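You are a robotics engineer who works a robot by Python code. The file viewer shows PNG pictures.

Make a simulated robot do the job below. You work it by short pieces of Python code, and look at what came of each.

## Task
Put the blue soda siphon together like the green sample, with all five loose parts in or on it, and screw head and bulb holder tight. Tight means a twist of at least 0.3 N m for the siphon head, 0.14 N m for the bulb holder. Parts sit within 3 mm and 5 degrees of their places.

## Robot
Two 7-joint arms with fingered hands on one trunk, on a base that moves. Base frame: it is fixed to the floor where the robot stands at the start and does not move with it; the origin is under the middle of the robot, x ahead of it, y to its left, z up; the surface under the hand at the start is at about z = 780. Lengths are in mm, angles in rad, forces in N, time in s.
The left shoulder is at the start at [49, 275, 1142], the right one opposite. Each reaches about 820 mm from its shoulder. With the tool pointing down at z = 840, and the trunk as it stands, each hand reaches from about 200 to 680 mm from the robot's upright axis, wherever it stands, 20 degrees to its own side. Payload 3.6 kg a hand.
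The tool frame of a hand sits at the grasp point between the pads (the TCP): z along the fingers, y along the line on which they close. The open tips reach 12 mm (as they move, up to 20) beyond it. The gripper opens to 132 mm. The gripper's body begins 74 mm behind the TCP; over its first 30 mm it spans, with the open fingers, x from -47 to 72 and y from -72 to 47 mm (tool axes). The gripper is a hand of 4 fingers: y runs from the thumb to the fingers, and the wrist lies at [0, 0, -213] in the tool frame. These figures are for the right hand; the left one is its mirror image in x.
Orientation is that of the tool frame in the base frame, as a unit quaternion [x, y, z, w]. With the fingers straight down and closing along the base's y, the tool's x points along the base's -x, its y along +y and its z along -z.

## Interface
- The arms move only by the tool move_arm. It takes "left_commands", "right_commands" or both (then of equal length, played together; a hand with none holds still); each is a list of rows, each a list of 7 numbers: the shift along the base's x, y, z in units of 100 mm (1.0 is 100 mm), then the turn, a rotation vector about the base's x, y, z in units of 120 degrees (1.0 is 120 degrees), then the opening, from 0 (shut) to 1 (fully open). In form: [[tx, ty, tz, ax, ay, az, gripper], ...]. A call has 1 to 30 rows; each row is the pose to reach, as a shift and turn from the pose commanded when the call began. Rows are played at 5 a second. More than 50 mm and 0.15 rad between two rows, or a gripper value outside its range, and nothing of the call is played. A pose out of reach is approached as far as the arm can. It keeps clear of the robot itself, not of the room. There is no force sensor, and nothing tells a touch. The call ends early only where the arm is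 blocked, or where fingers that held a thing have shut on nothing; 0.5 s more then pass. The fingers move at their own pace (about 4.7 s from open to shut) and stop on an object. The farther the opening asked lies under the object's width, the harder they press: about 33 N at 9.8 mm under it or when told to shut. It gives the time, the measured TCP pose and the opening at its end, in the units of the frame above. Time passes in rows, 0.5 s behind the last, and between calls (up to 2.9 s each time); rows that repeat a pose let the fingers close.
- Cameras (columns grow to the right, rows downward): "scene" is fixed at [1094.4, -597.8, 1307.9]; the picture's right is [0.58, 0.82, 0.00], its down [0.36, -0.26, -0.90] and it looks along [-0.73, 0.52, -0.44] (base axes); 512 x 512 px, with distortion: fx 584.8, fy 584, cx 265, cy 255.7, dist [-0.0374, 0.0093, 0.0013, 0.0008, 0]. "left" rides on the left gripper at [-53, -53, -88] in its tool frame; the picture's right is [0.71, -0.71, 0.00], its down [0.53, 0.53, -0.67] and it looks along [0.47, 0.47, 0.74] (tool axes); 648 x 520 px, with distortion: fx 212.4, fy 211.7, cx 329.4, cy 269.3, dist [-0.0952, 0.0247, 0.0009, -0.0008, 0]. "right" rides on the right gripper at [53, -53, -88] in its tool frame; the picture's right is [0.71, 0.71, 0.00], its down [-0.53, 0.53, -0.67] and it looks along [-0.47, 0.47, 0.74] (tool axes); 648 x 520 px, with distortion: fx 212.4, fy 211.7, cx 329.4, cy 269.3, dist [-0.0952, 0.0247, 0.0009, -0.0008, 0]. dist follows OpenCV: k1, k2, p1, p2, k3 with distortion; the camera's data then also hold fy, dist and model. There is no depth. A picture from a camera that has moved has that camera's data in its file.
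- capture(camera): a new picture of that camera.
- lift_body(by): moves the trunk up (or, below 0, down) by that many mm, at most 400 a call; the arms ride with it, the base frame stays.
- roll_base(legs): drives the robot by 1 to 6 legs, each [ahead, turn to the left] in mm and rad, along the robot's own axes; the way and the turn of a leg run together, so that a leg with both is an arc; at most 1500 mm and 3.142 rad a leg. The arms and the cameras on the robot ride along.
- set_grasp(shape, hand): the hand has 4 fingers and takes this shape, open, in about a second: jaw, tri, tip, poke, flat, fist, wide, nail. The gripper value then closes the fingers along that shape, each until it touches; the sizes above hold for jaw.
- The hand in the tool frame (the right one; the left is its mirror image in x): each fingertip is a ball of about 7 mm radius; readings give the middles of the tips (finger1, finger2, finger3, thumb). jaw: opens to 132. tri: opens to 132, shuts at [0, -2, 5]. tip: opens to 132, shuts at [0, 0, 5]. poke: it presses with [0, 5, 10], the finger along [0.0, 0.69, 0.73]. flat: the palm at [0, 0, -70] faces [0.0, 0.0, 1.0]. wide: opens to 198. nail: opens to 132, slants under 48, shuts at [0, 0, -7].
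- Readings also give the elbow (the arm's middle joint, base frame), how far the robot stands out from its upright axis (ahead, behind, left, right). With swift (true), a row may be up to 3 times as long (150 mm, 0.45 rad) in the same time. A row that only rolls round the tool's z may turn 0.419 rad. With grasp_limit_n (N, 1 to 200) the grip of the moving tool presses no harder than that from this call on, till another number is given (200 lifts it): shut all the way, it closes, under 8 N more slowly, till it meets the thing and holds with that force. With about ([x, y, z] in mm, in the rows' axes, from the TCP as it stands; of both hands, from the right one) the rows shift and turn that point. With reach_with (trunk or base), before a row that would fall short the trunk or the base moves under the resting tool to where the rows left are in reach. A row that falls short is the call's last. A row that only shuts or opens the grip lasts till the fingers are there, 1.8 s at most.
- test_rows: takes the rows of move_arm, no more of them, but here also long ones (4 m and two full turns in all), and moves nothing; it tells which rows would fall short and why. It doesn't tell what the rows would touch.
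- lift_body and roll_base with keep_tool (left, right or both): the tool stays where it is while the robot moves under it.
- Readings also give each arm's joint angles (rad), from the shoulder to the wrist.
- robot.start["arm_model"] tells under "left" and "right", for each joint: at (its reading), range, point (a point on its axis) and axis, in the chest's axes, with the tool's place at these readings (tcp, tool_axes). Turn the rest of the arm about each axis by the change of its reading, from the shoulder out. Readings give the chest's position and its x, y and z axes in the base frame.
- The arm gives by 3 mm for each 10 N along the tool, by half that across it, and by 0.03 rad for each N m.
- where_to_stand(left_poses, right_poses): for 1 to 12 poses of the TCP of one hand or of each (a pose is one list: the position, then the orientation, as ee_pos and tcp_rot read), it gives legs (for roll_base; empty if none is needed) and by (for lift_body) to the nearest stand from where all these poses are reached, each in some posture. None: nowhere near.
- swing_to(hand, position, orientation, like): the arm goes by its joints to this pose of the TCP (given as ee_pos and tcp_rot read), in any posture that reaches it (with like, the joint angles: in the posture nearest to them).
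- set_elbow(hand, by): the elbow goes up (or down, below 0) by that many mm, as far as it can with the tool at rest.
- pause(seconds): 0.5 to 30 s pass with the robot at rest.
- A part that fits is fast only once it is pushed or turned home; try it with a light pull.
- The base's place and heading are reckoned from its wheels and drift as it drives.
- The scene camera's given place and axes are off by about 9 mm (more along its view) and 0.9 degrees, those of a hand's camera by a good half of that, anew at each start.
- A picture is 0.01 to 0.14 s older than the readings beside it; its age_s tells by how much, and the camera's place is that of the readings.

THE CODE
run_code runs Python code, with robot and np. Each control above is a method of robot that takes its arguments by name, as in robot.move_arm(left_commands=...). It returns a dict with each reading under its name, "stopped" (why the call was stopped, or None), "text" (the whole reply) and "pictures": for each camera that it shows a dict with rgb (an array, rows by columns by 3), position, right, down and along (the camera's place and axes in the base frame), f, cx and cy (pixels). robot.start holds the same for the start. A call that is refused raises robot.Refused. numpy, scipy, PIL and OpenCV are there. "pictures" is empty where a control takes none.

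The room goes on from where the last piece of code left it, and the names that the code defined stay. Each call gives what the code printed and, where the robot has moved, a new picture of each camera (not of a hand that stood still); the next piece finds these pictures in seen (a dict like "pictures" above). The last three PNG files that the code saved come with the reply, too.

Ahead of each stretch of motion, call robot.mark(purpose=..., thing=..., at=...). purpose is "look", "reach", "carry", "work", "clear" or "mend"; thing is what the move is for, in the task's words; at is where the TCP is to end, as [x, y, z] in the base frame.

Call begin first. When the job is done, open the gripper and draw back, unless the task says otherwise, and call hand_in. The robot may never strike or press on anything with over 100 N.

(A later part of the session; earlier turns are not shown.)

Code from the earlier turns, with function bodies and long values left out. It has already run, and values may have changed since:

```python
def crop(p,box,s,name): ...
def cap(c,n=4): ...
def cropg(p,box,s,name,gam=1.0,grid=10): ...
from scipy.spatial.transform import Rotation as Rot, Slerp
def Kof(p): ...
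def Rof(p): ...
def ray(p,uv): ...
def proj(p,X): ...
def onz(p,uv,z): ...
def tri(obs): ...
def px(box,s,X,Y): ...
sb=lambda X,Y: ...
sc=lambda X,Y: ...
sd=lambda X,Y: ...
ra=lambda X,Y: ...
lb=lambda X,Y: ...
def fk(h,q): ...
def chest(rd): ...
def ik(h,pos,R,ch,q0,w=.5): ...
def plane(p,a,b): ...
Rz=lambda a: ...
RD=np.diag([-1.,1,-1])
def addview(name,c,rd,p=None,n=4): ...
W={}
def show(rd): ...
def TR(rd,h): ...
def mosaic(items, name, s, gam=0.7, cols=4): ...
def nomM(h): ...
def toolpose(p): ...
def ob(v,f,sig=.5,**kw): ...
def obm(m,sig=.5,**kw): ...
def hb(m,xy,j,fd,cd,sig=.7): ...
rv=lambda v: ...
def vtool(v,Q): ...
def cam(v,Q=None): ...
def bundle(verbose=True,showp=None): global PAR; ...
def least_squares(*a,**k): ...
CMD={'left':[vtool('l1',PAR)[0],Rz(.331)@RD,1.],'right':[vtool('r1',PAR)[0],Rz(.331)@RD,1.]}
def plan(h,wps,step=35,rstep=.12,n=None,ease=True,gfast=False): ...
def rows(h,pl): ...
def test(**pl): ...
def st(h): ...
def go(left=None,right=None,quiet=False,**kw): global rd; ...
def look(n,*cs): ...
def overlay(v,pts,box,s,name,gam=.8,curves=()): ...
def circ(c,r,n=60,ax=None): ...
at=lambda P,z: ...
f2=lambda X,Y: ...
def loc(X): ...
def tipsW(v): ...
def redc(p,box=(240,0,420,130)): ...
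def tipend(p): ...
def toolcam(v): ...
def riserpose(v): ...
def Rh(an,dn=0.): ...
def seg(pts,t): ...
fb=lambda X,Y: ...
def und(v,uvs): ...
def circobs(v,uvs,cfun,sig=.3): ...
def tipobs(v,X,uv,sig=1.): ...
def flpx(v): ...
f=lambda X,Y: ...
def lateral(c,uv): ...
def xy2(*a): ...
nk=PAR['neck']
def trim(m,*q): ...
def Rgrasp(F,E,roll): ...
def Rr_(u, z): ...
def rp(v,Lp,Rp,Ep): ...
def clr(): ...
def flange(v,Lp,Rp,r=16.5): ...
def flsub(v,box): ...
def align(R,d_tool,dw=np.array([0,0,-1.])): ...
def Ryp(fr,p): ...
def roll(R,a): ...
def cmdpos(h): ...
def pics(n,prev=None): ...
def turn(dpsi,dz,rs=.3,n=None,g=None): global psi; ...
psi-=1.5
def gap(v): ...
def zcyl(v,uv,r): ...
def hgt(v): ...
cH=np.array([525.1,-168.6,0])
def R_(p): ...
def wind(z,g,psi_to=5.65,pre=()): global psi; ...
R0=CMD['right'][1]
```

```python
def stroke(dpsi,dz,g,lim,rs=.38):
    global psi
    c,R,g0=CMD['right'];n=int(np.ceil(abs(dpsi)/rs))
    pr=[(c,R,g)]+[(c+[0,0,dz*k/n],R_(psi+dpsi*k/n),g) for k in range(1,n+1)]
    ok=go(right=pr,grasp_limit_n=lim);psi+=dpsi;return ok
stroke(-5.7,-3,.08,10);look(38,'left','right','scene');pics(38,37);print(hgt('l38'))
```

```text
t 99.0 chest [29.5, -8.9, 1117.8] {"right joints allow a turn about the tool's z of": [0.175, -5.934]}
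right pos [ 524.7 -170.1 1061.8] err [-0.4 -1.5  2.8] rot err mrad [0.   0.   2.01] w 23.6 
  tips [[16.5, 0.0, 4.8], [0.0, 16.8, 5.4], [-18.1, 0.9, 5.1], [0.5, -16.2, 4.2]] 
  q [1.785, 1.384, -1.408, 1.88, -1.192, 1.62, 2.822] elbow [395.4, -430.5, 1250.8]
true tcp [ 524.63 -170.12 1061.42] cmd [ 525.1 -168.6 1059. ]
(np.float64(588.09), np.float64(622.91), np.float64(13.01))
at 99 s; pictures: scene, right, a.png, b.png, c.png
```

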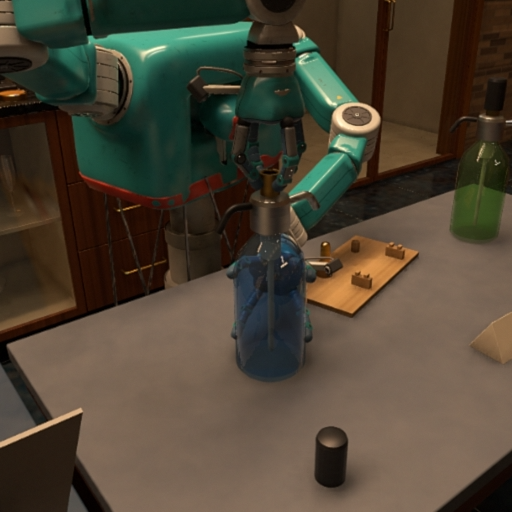

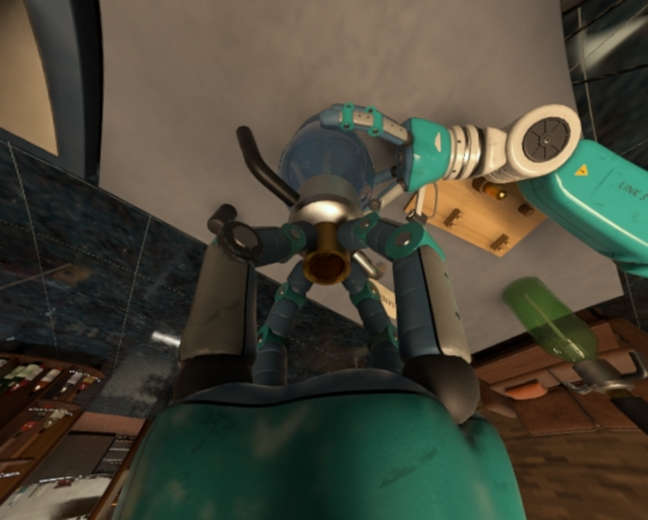

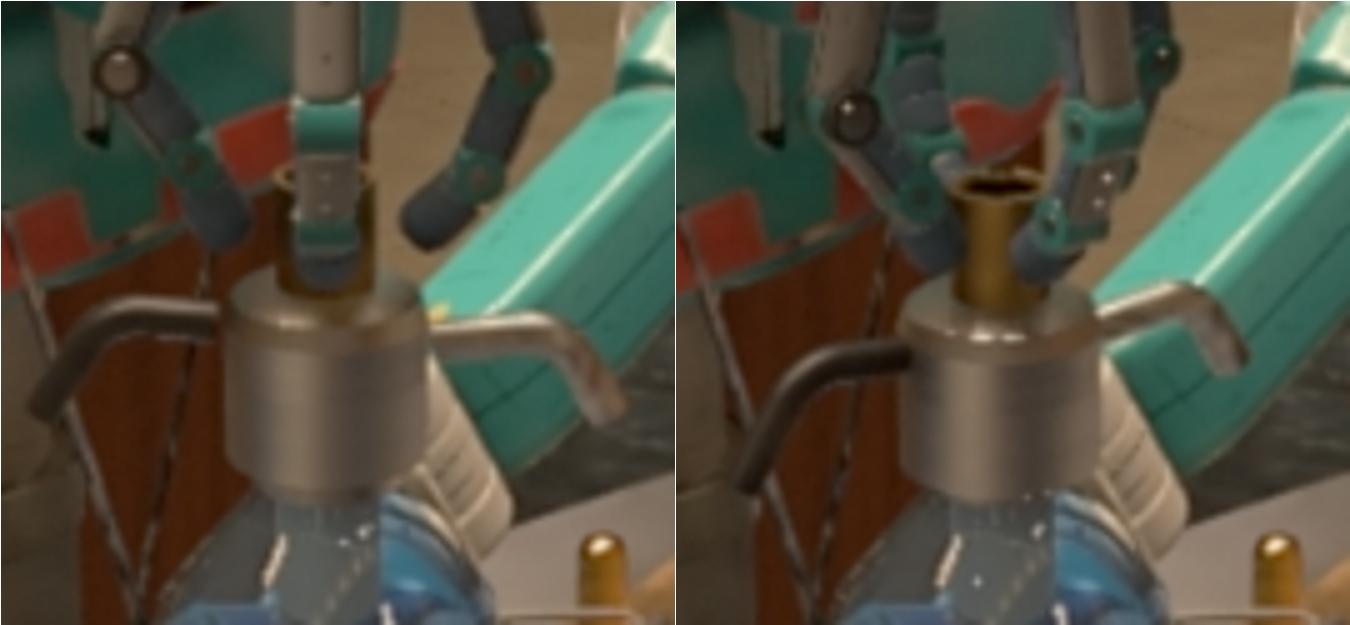

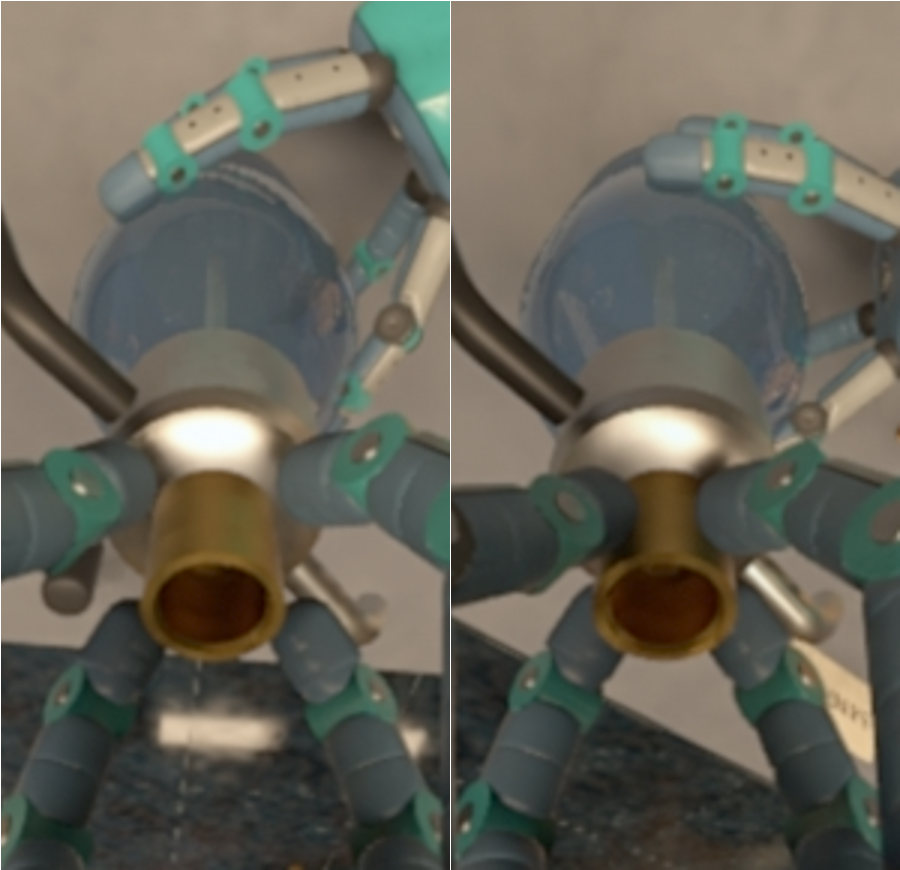

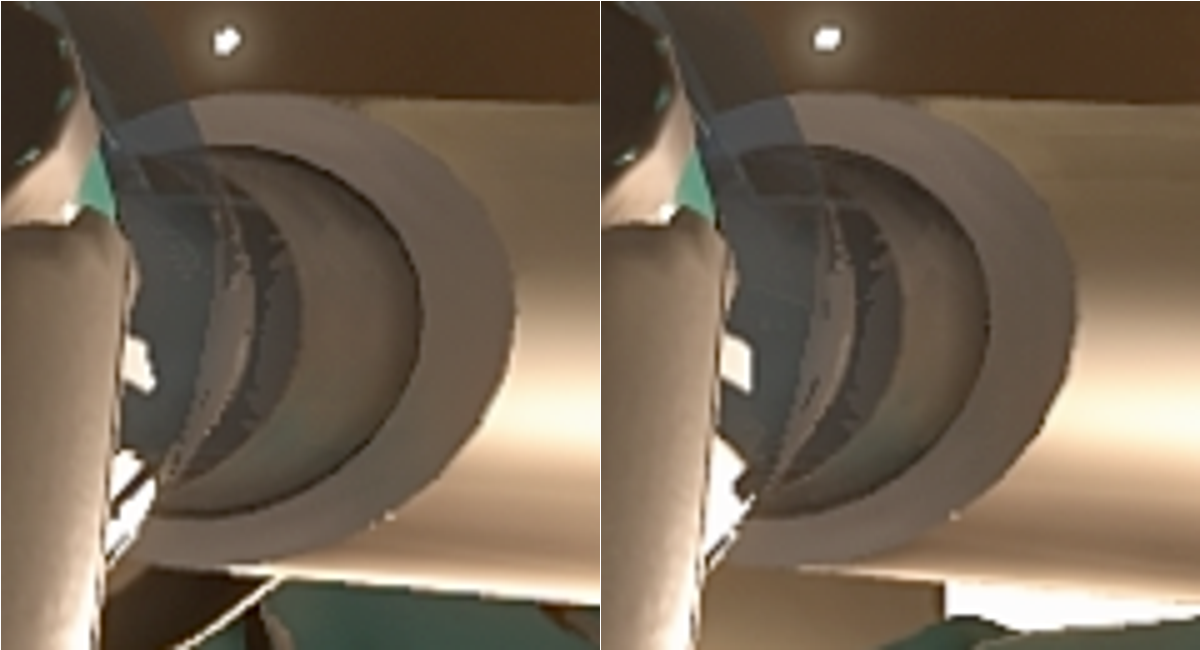

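```python
c,R0,_=CMD['right']
wind(1059,.26,pre=[(c,R0,.26)]);look(39,'right')
stroke(-5.7,-2.5,.08,10);look(40,'left','right','scene');pics(40,38)
mosaic([(W[k],200,90,260,230) for k in('r39','r40')],'b.png',2,.7,cols=2);st('left')
```

```text
t 107.6 chest [29.4, -9.1, 1117.3] {"right joints allow a turn about the tool's z of": [0.175, -5.934]}
right pos [ 526.2 -168.3 1058.9] err [1.1 0.3 2.4] rot err mrad [-1.95  2.05 -3.99] w 19.0 
  tips [[16.4, -0.2, 5.6], [-0.3, 15.5, 5.1], [-18.7, -0.2, 4.4], [-0.1, -16.7, 6.1]] 
  q [1.761, 1.379, -1.384, 1.878, -1.201, 1.627, 2.833] elbow [399.7, -428.9, 1247.6]
true tcp [ 525.14 -168.35 1059.13] cmd [ 525.1 -168.6 1056.5]
left pos [ 515.1 -158.3  866.9] err [-0.94  1.23  0.6 ] rot err mrad [2.85 7.44 0.52] w 126.9 
  tips [[-71.8, 0.5, 5.4], [-0.1, 73.0, 3.9], [74.2, -0.5, 3.1], [-0.4, -73.8, 4.8]] 
  q [1.288, -0.126, -1.646, 1.176, -0.641, -0.623, -0.314] elbow [257.2, 228.3, 1002.0]
at 108 s; pictures: scene, right, a.png, c.png, b.png
```

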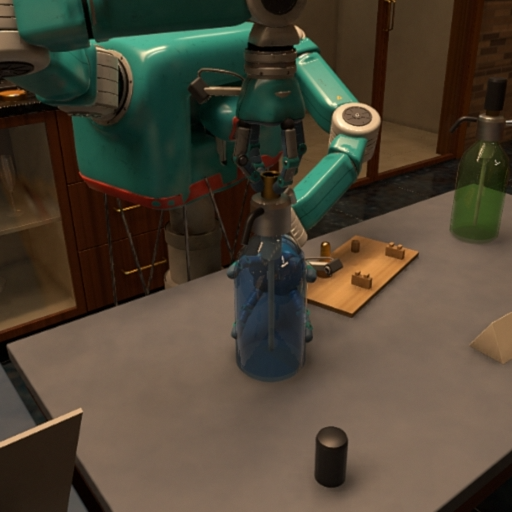

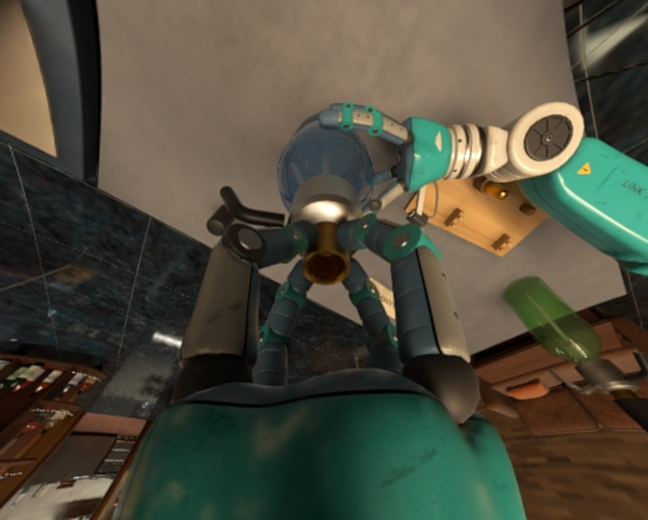

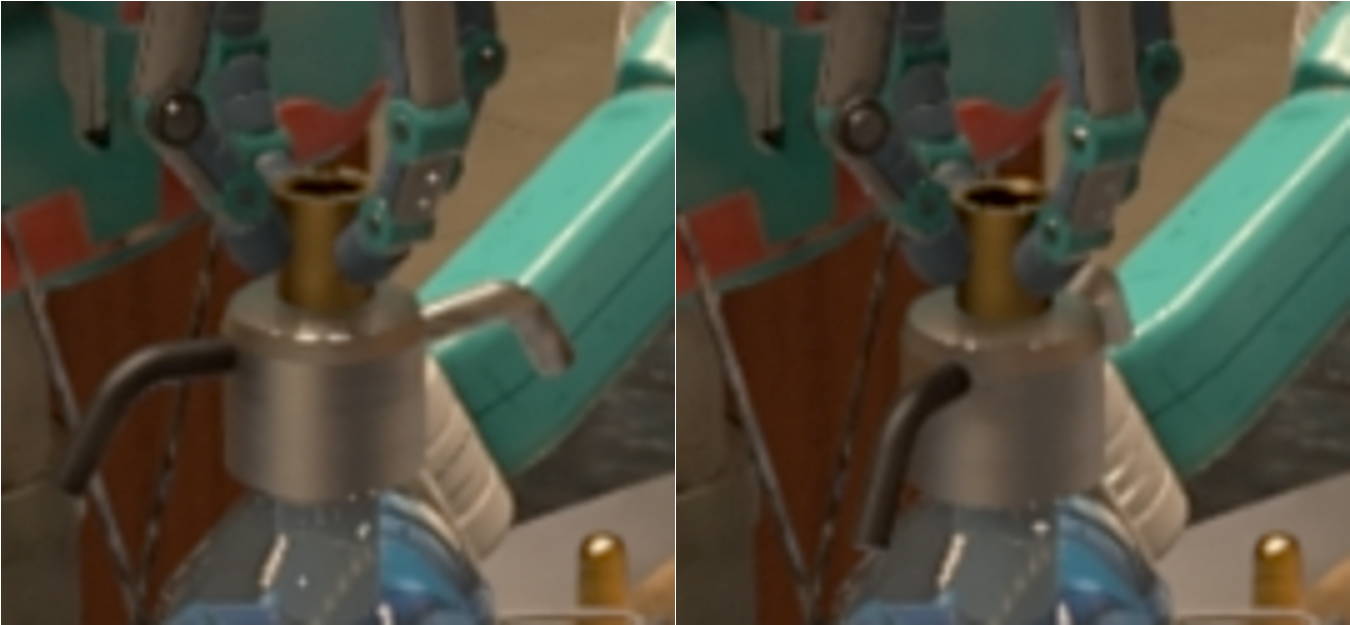

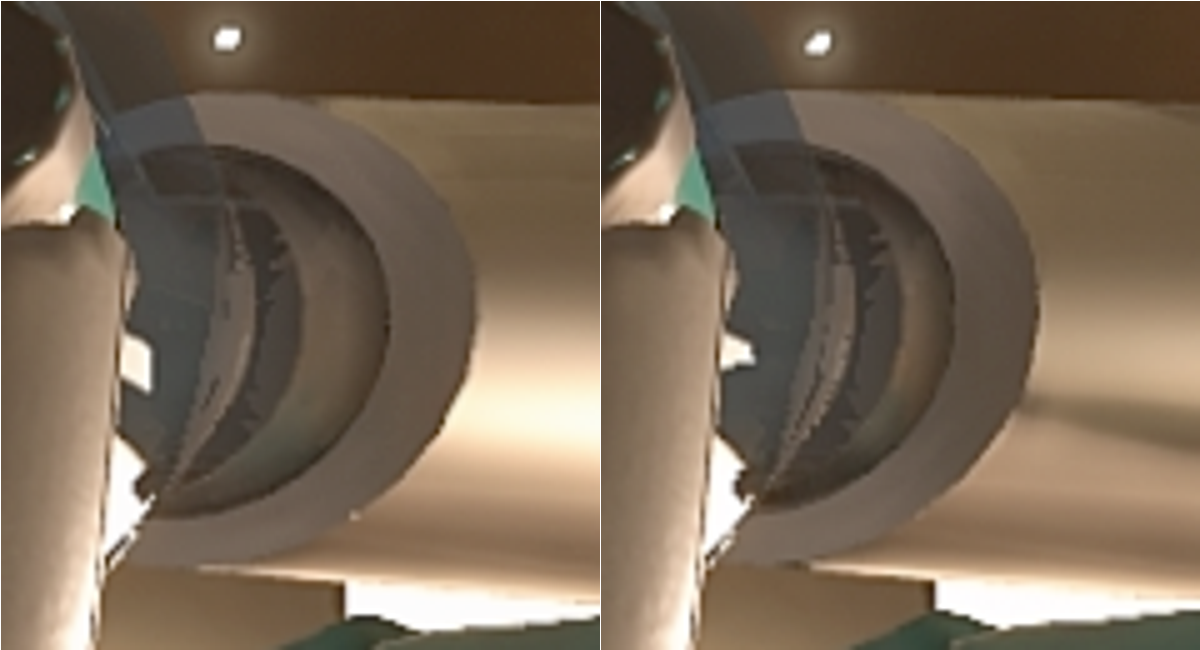

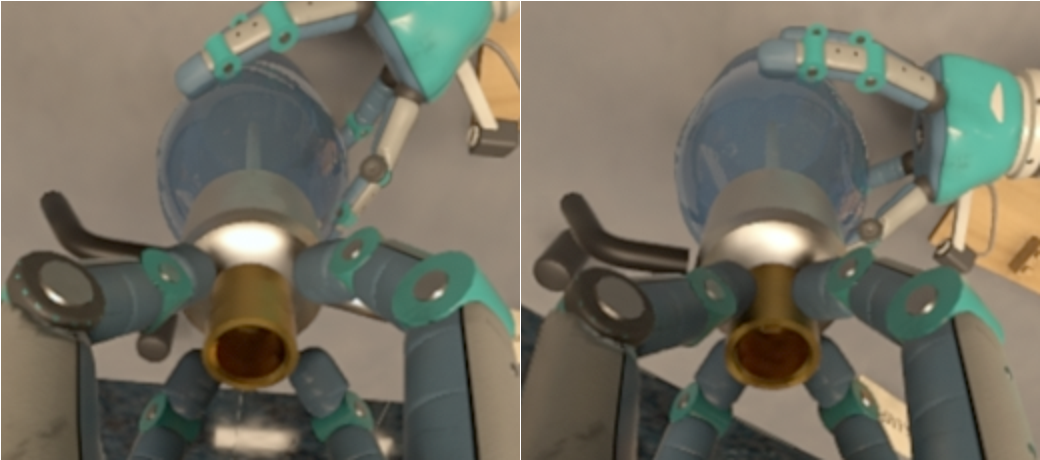

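```python
c,R0,_=CMD['right']
wind(1056.5,.26,pre=[(c,R0,.26)]);look(41,'right')
stroke(-2.2,-1,.08,10);look(42,'left','right','scene');pics(42,40)
mosaic([(W[k],200,90,260,230) for k in('r41','r42')],'b.png',2,.7,cols=2);st('left')
```

```text
t 115.7 chest [29.8, -10.5, 1116.9] {"right joints allow a turn about the tool's z of": [3.665, -2.443]}
right pos [ 524.2 -167.4 1056.3] err [-0.9  1.2  0.8] rot err mrad [-4.26  1.36  9.06] w 24.6 
  tips [[17.2, -0.6, 4.0], [0.1, 16.2, 4.7], [-17.3, -0.2, 4.4], [0.3, -17.0, 3.4]] 
  q [1.555, 1.34, -1.108, 1.88, -1.271, 1.744, -0.635] elbow [409.7, -427.1, 1214.9]
true tcp [ 523.67 -167.74 1057.14] cmd [ 525.1 -168.6 1055.5]
left pos [ 514.5 -158.2  867.1] err [-1.54  1.33  0.8 ] rot err mrad [ 1.88  5.02 -0.53] w 127.2 
  tips [[-71.8, 0.5, 5.4], [-0.1, 73.0, 3.9], [75.2, -0.2, 2.5], [-0.4, -73.8, 4.8]] 
  q [1.286, -0.124, -1.646, 1.178, -0.649, -0.621, -0.311] elbow [258.7, 232.4, 997.9]
at 116 s; pictures: scene, right, a.png, c.png, b.png
```

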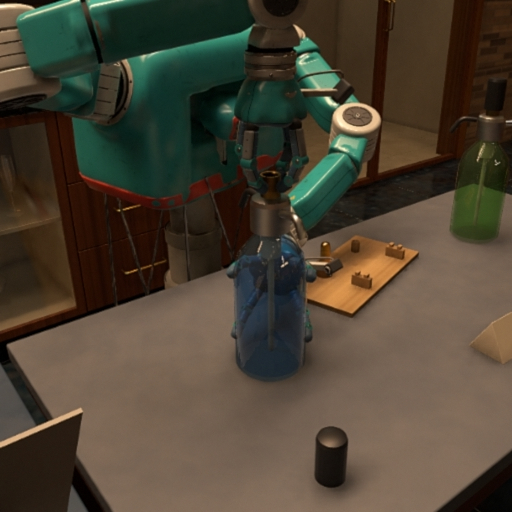

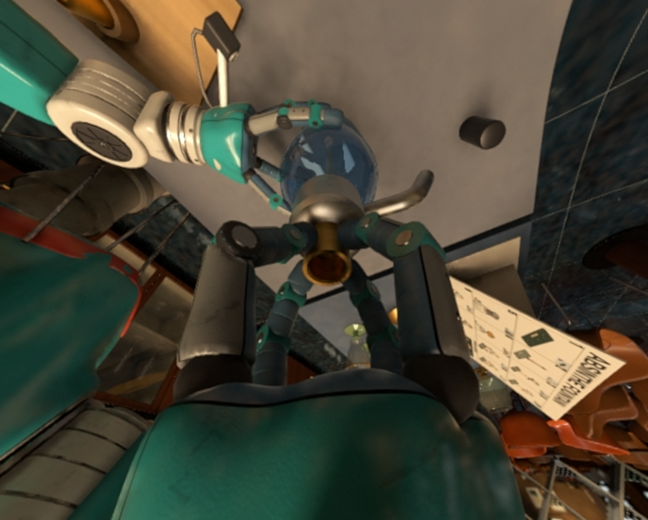

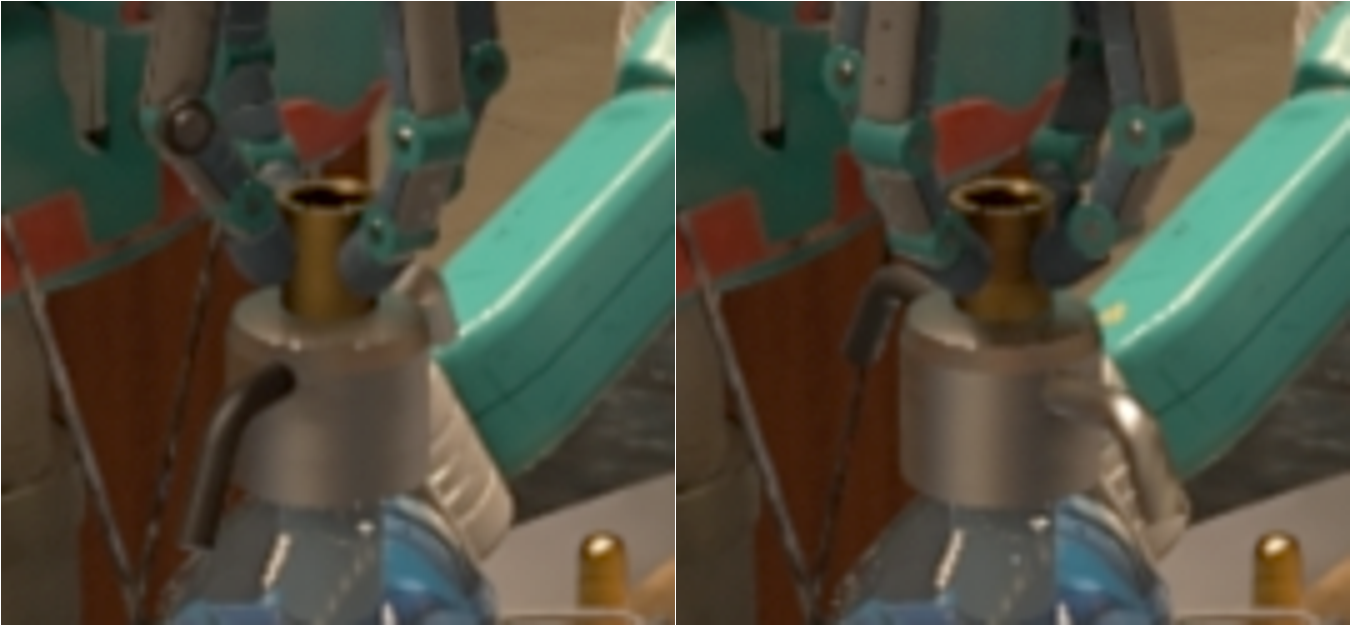

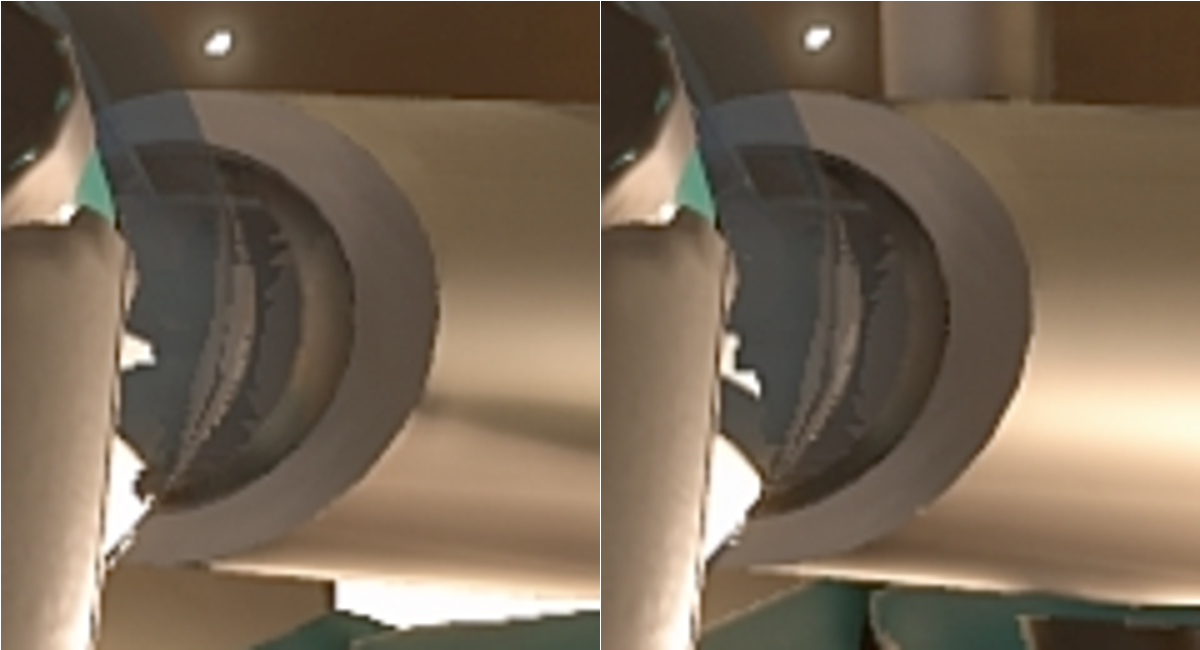

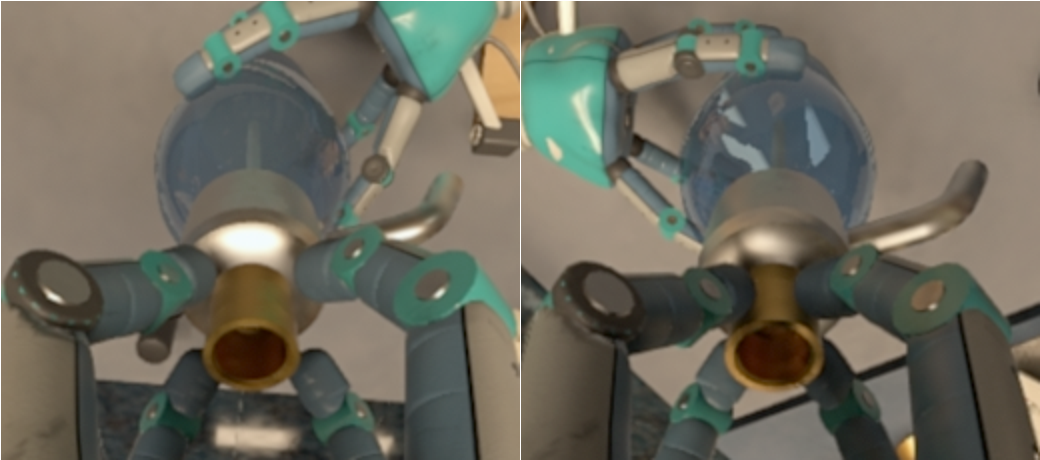

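```python
def lag(v,p_):
    p=W[v];t,R=TR(p['rd'],'right');R2=Rof(p)@nomM('right')[1].T;c_,C_=chest(p['rd']);R3=C_@fk('right',p['rd']['right_joint angles'])[1]
    return np.array([Rot.from_matrix(x@R_(p_).T).as_rotvec()[2]*1e3 for x in(R,R2,R3)])
for v,p_ in(('r34',4.1),('r35',2.6),('r36',0),('r38',-.05),('r40',-.05),('r37',5.65),('r39',5.65),('r41',5.65),('r42',3.45)):print(v,lag(v,p_))
turn(-.25,0,n=2);look(43,'left','right','scene');pics(43,42);print(lag('r43',psi))
mosaic([(W[k],200,90,260,230) for k in('r42','r43')],'b.png',2,.7,cols=2);st('left')
```

```text
r34 [-5.19 -4.76 -3.38]
r35 [-3.19 -2.57 -2.36]
r36 [-4.   -3.74 -2.31]
r38 [ 2.01 -1.8   0.95]
r40 [-3.99 -3.8  -6.77]
r37 [-1.46 -0.99 -0.7 ]
r39 [2.96 4.34 3.22]
r41 [2.96 0.97 0.71]
r42 [9.06 5.88 8.44]
t 116.6 chest [29.8, -10.4, 1116.9] {"right joints allow a turn about the tool's z of": [3.491, -2.618]}
right pos [ 525.1 -167.9 1057.2] err [0.  0.7 1.7] rot err mrad [-0.06  2.   -0.42] w 24.3 
  tips [[17.2, -0.6, 4.0], [0.2, 16.9, 3.1], [-17.3, -0.2, 4.4], [-0.1, -15.0, 3.8]] 
  q [1.562, 1.346, -1.121, 1.88, -1.267, 1.733, -0.384] elbow [407.5, -429.1, 1214.9]
true tcp [ 524.91 -167.98 1057.16] cmd [ 525.1 -168.6 1055.5]
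[-0.42 -0.2   1.46]
left pos [ 514.7 -158.4  867. ] err [-1.34  1.13  0.7 ] rot err mrad [ 1.81  7.12 -1.83] w 127.2 
  tips [[-71.8, 0.5, 5.4], [-0.1, 73.0, 3.9], [73.4, 0.0, 4.0], [-0.4, -73.8, 4.8]] 
  q [1.288, -0.124, -1.646, 1.176, -0.646, -0.618, -0.312] elbow [259.0, 232.3, 1001.1]
at 117 s; pictures: scene, right, a.png, c.png, b.png
```

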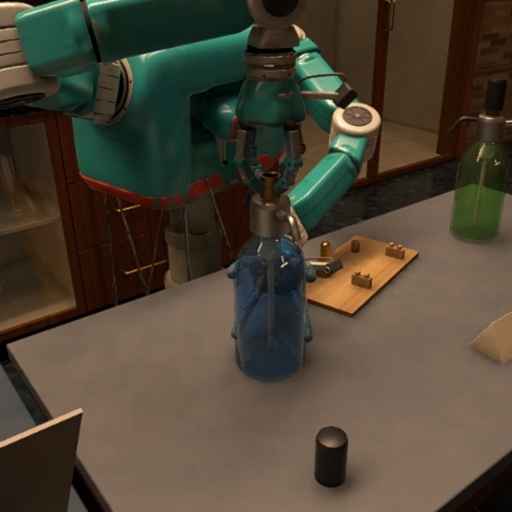

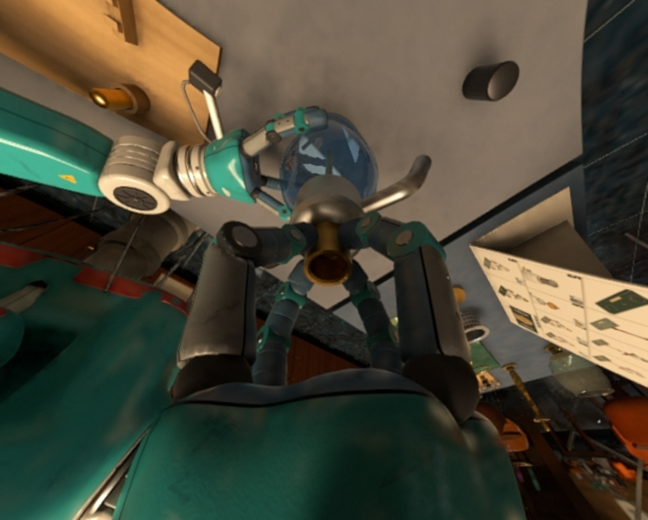

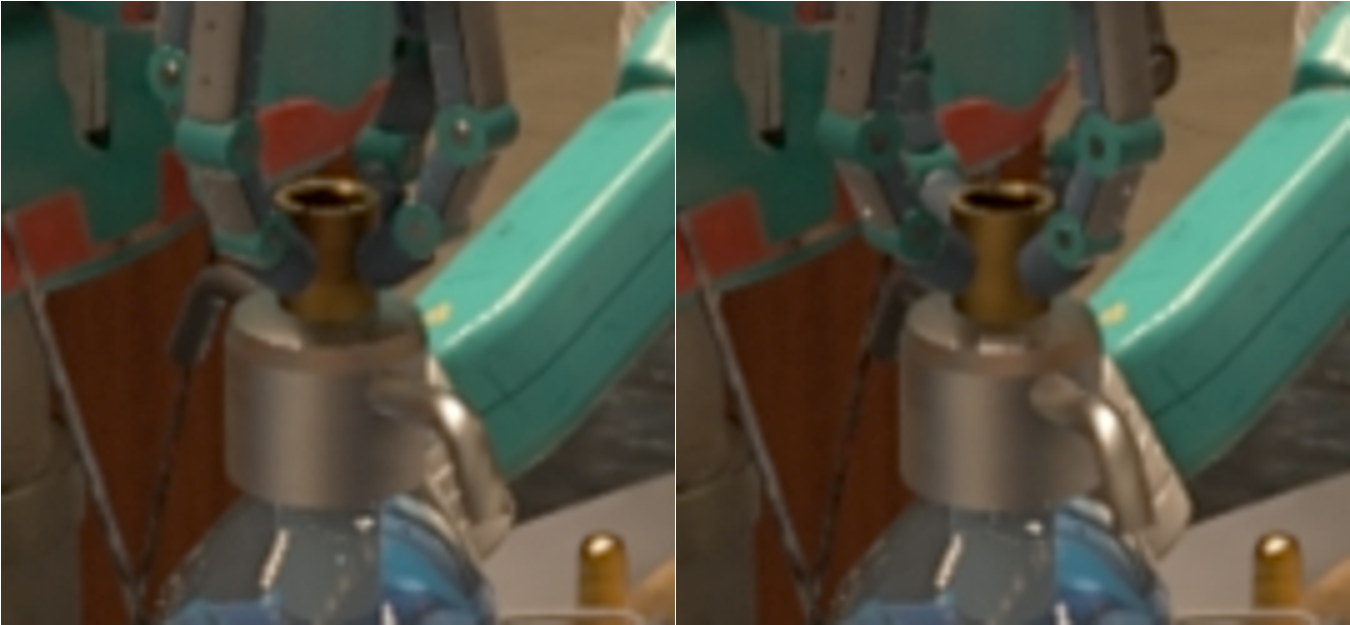

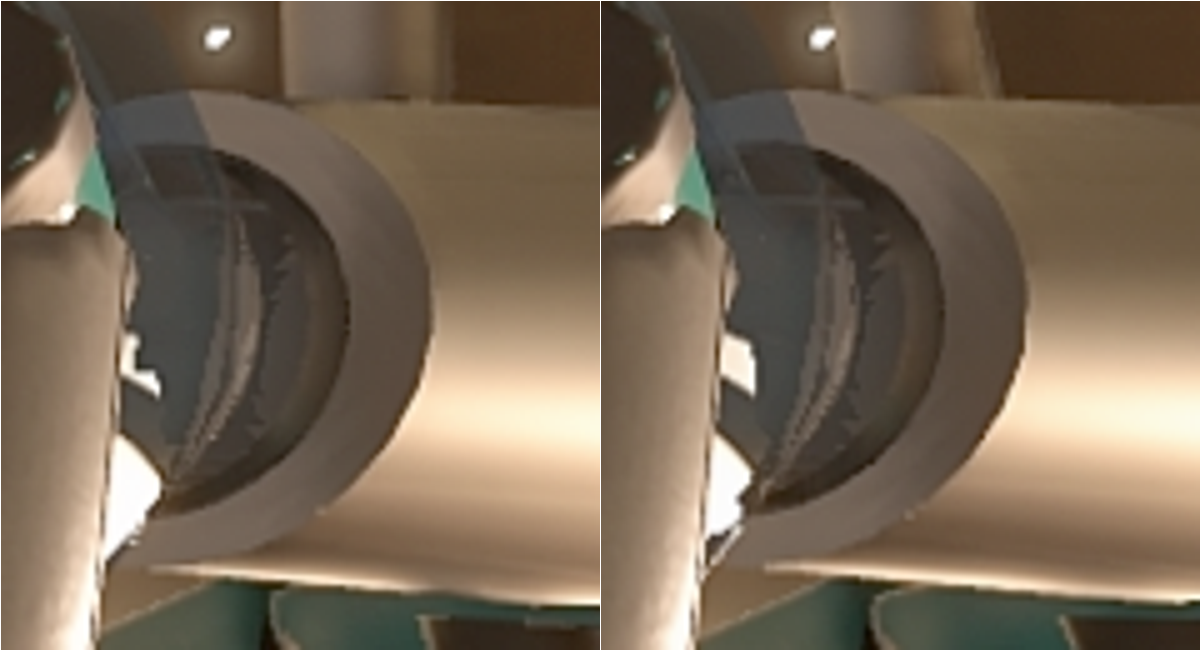

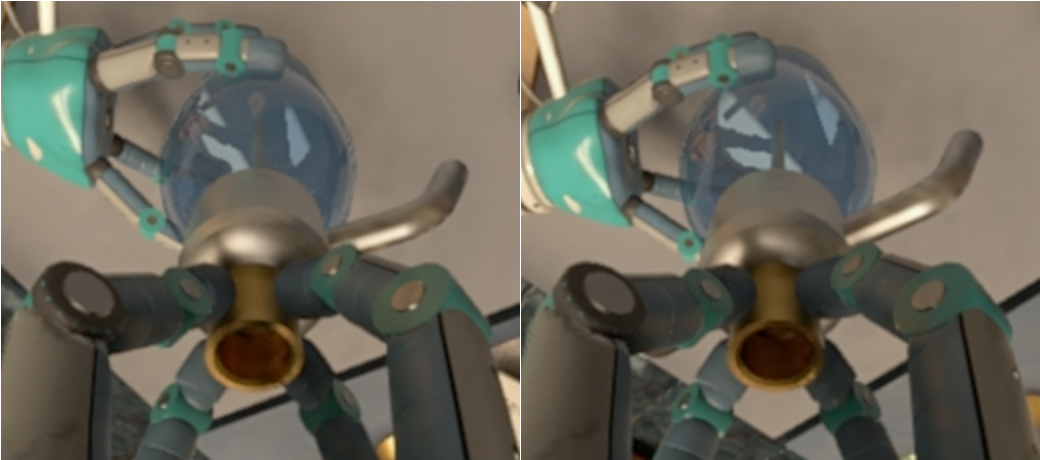

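```python
sp=onz(cam('r43'),(422,163),994);print(sp,np.linalg.norm((sp-nk)[:2]));asp=np.arctan2(*(sp-nk)[1::-1]);print(np.degrees(asp))
sp2,e=tri([(cam('r43'),(422,163)),(cam('s43'),(205+(1135-675)/5-.5,135+527/5-.5))]);print(sp2,e,np.degrees(np.arctan2(*(sp2-nk)[1::-1])))
pn=asp+np.radians(52)+np.pi;print(pn)
c,R0,_=CMD['right']
pr=[(c,R0,.3)]+[(c,R_(psi+(pn-psi)*k/3),g) for k,g in((1,.38),(2,.44),(3,.47))]+[(at(cH,z),R_(pn),.47) for z in(1051,1040,1028,1020)]
go(right=pr);psi=pn;look(44,'left','right','scene');pics(44,43);print(lag('r44',psi))
```

```text
[ 596.95 -186.53  994.  ] 73.9977852995481
-13.84752336106274
[ 595.43 -182.14 1003.63] [0.23 0.23] -10.725609048289735
3.807478988729468
t 119.5 chest [29.7, -10.4, 1116.7] {"right joints allow a turn about the tool's z of": [4.014, -1.92]}
right pos [ 523.8 -167.6 1022.8] err [-1.3  1.   2.8] rot err mrad [-0.65  1.89 -2.16] w 62.2 
  tips [[38.4, -0.6, 5.0], [0.7, 37.4, 5.2], [-36.9, -0.1, 4.5], [-0.5, -39.0, 5.0]] 
  q [1.47, 1.335, -1.103, 1.92, -1.326, 1.684, -0.97] elbow [408.4, -434.2, 1196.7]
true tcp [ 524.18 -166.9  1022.99] cmd [ 525.1 -168.6 1020. ]
[-2.16 -3.96 -3.01]
at 119 s; pictures: scene, right, a.png, b.png, c.png
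```

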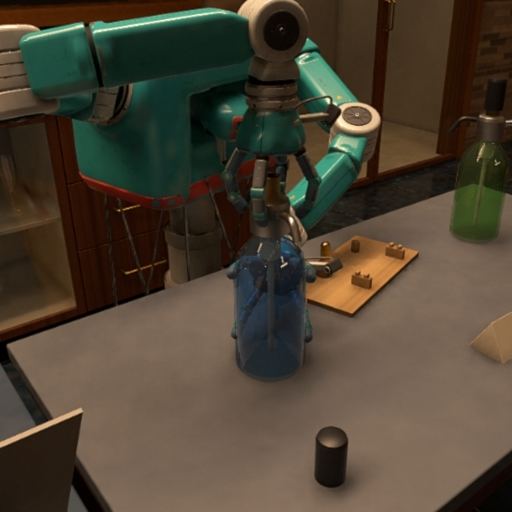

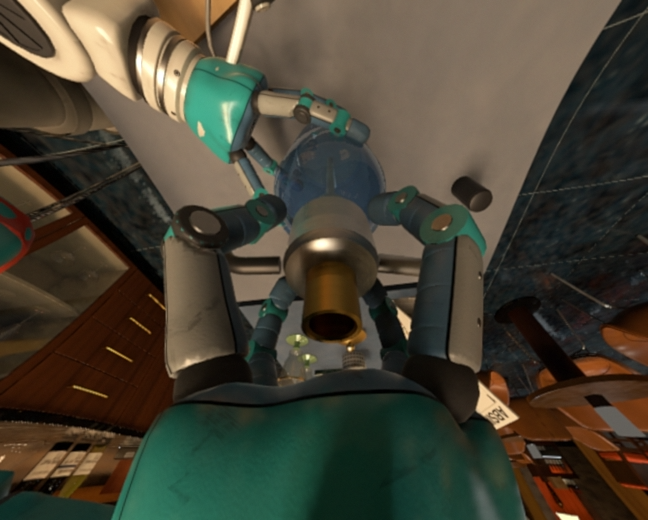

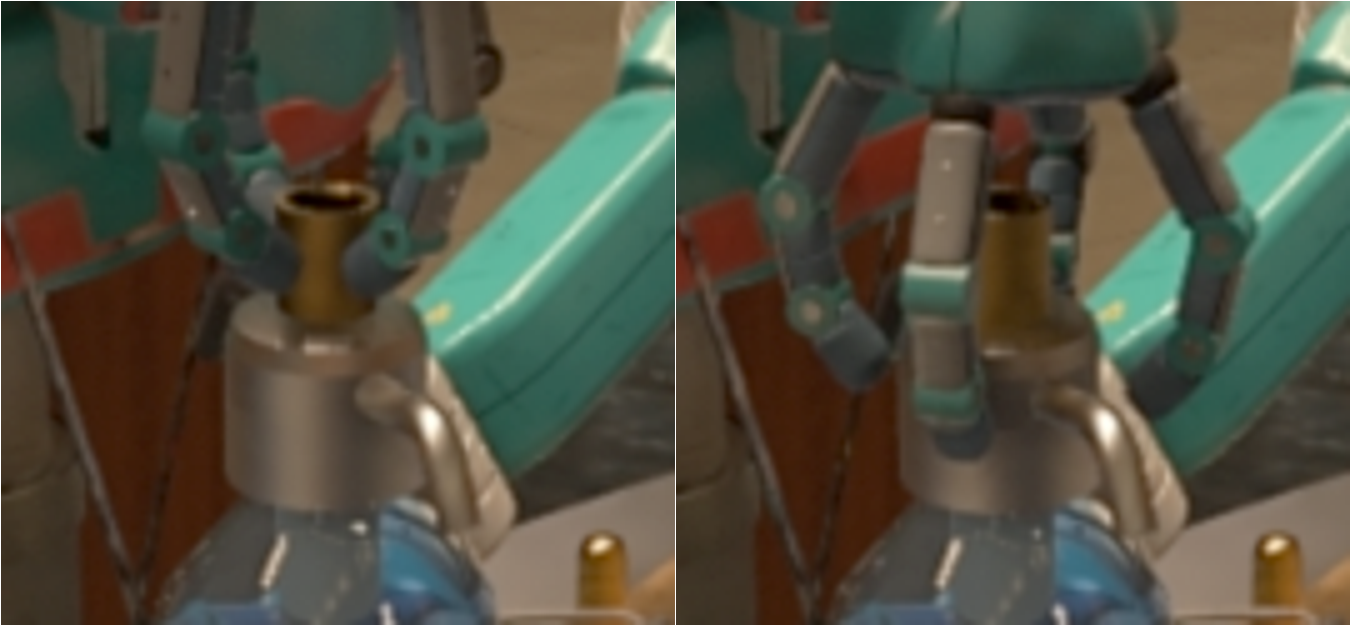

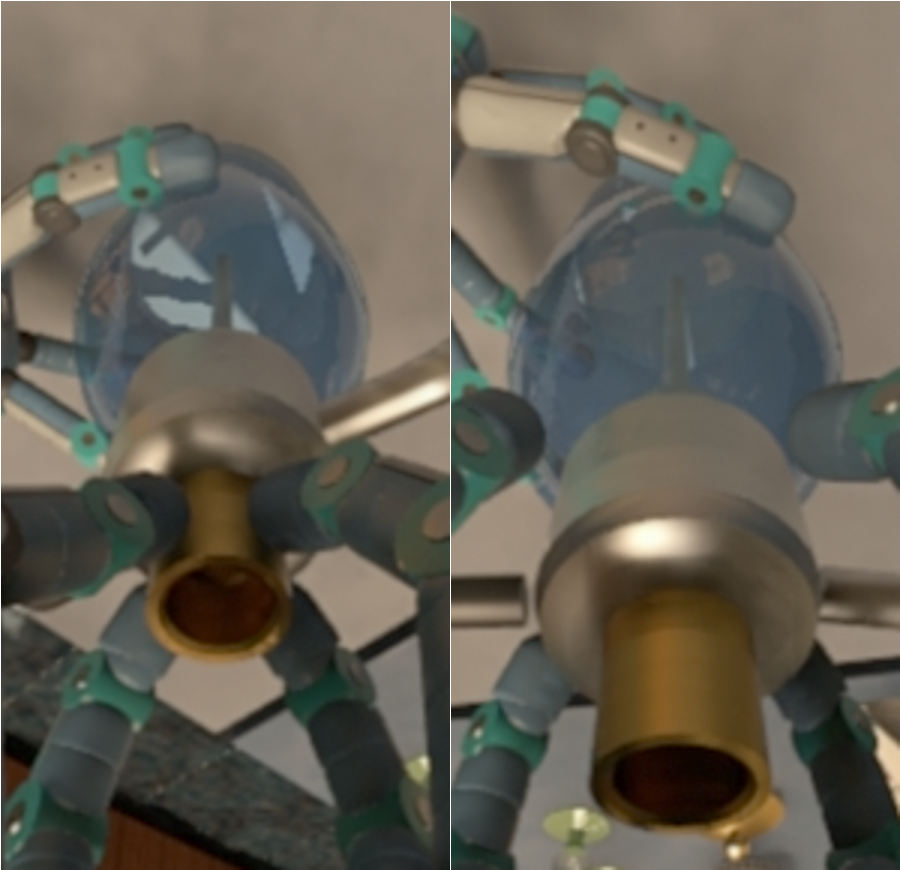

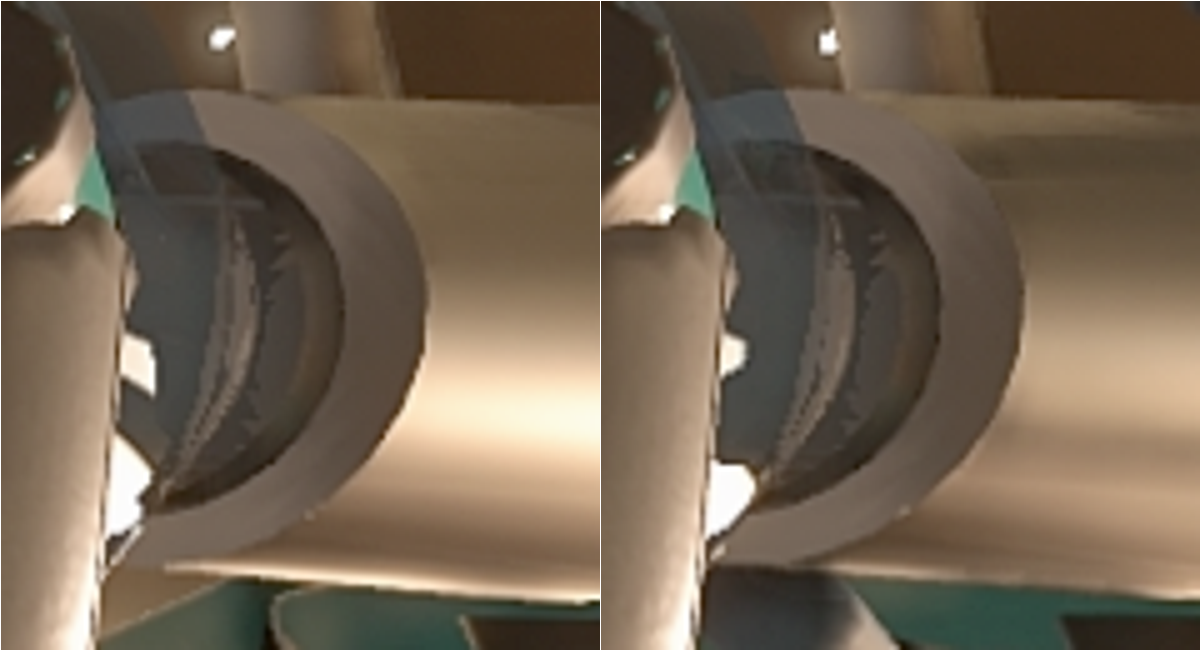

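```python
CMD0=CMD['right'][0].copy()
c=CMD0+[.5,-.5,0]
go(right=[(c,R_(psi),.2)]+[(c,R_(psi-.117*k),.2) for k in(1,2,3)],grasp_limit_n=22);psi-=.351
look(45,'left','right','scene');pics(45,44);print(lag('r45',psi));st('left')
```

```text
t 121.4 chest [30.0, -10.5, 1116.6] {"right joints allow a turn about the tool's z of": [3.665, -2.269]}
right pos [ 525.6 -168.6 1021.6] err [0.  0.5 1.6] rot err mrad [-3.95 -0.63 10.48] w 45.0 
  tips [[25.8, -0.5, 4.2], [-0.4, 32.3, 4.8], [-29.2, -0.6, 4.9], [0.1, -25.9, 3.9]] 
  q [1.478, 1.34, -1.117, 1.925, -1.33, 1.677, -0.635] elbow [408.6, -435.0, 1199.5]
true tcp [ 524.64 -168.62 1021.61] cmd [ 525.6 -169.1 1020. ]
[10.48 11.97 12.38]
left pos [ 514.  -159.4  868.5] err [-2.04  0.13  2.2 ] rot err mrad [  9.18   4.84 -18.46] w 127.2 
  tips [[-70.0, 0.1, 5.2], [-0.1, 73.0, 3.9], [75.1, 0.8, 2.8], [-0.5, -72.7, 3.8]] 
  q [1.292, -0.122, -1.648, 1.176, -0.651, -0.606, -0.309] elbow [258.6, 228.3, 1001.8]
at 121 s; pictures: scene, right, a.png, b.png, c.png
```

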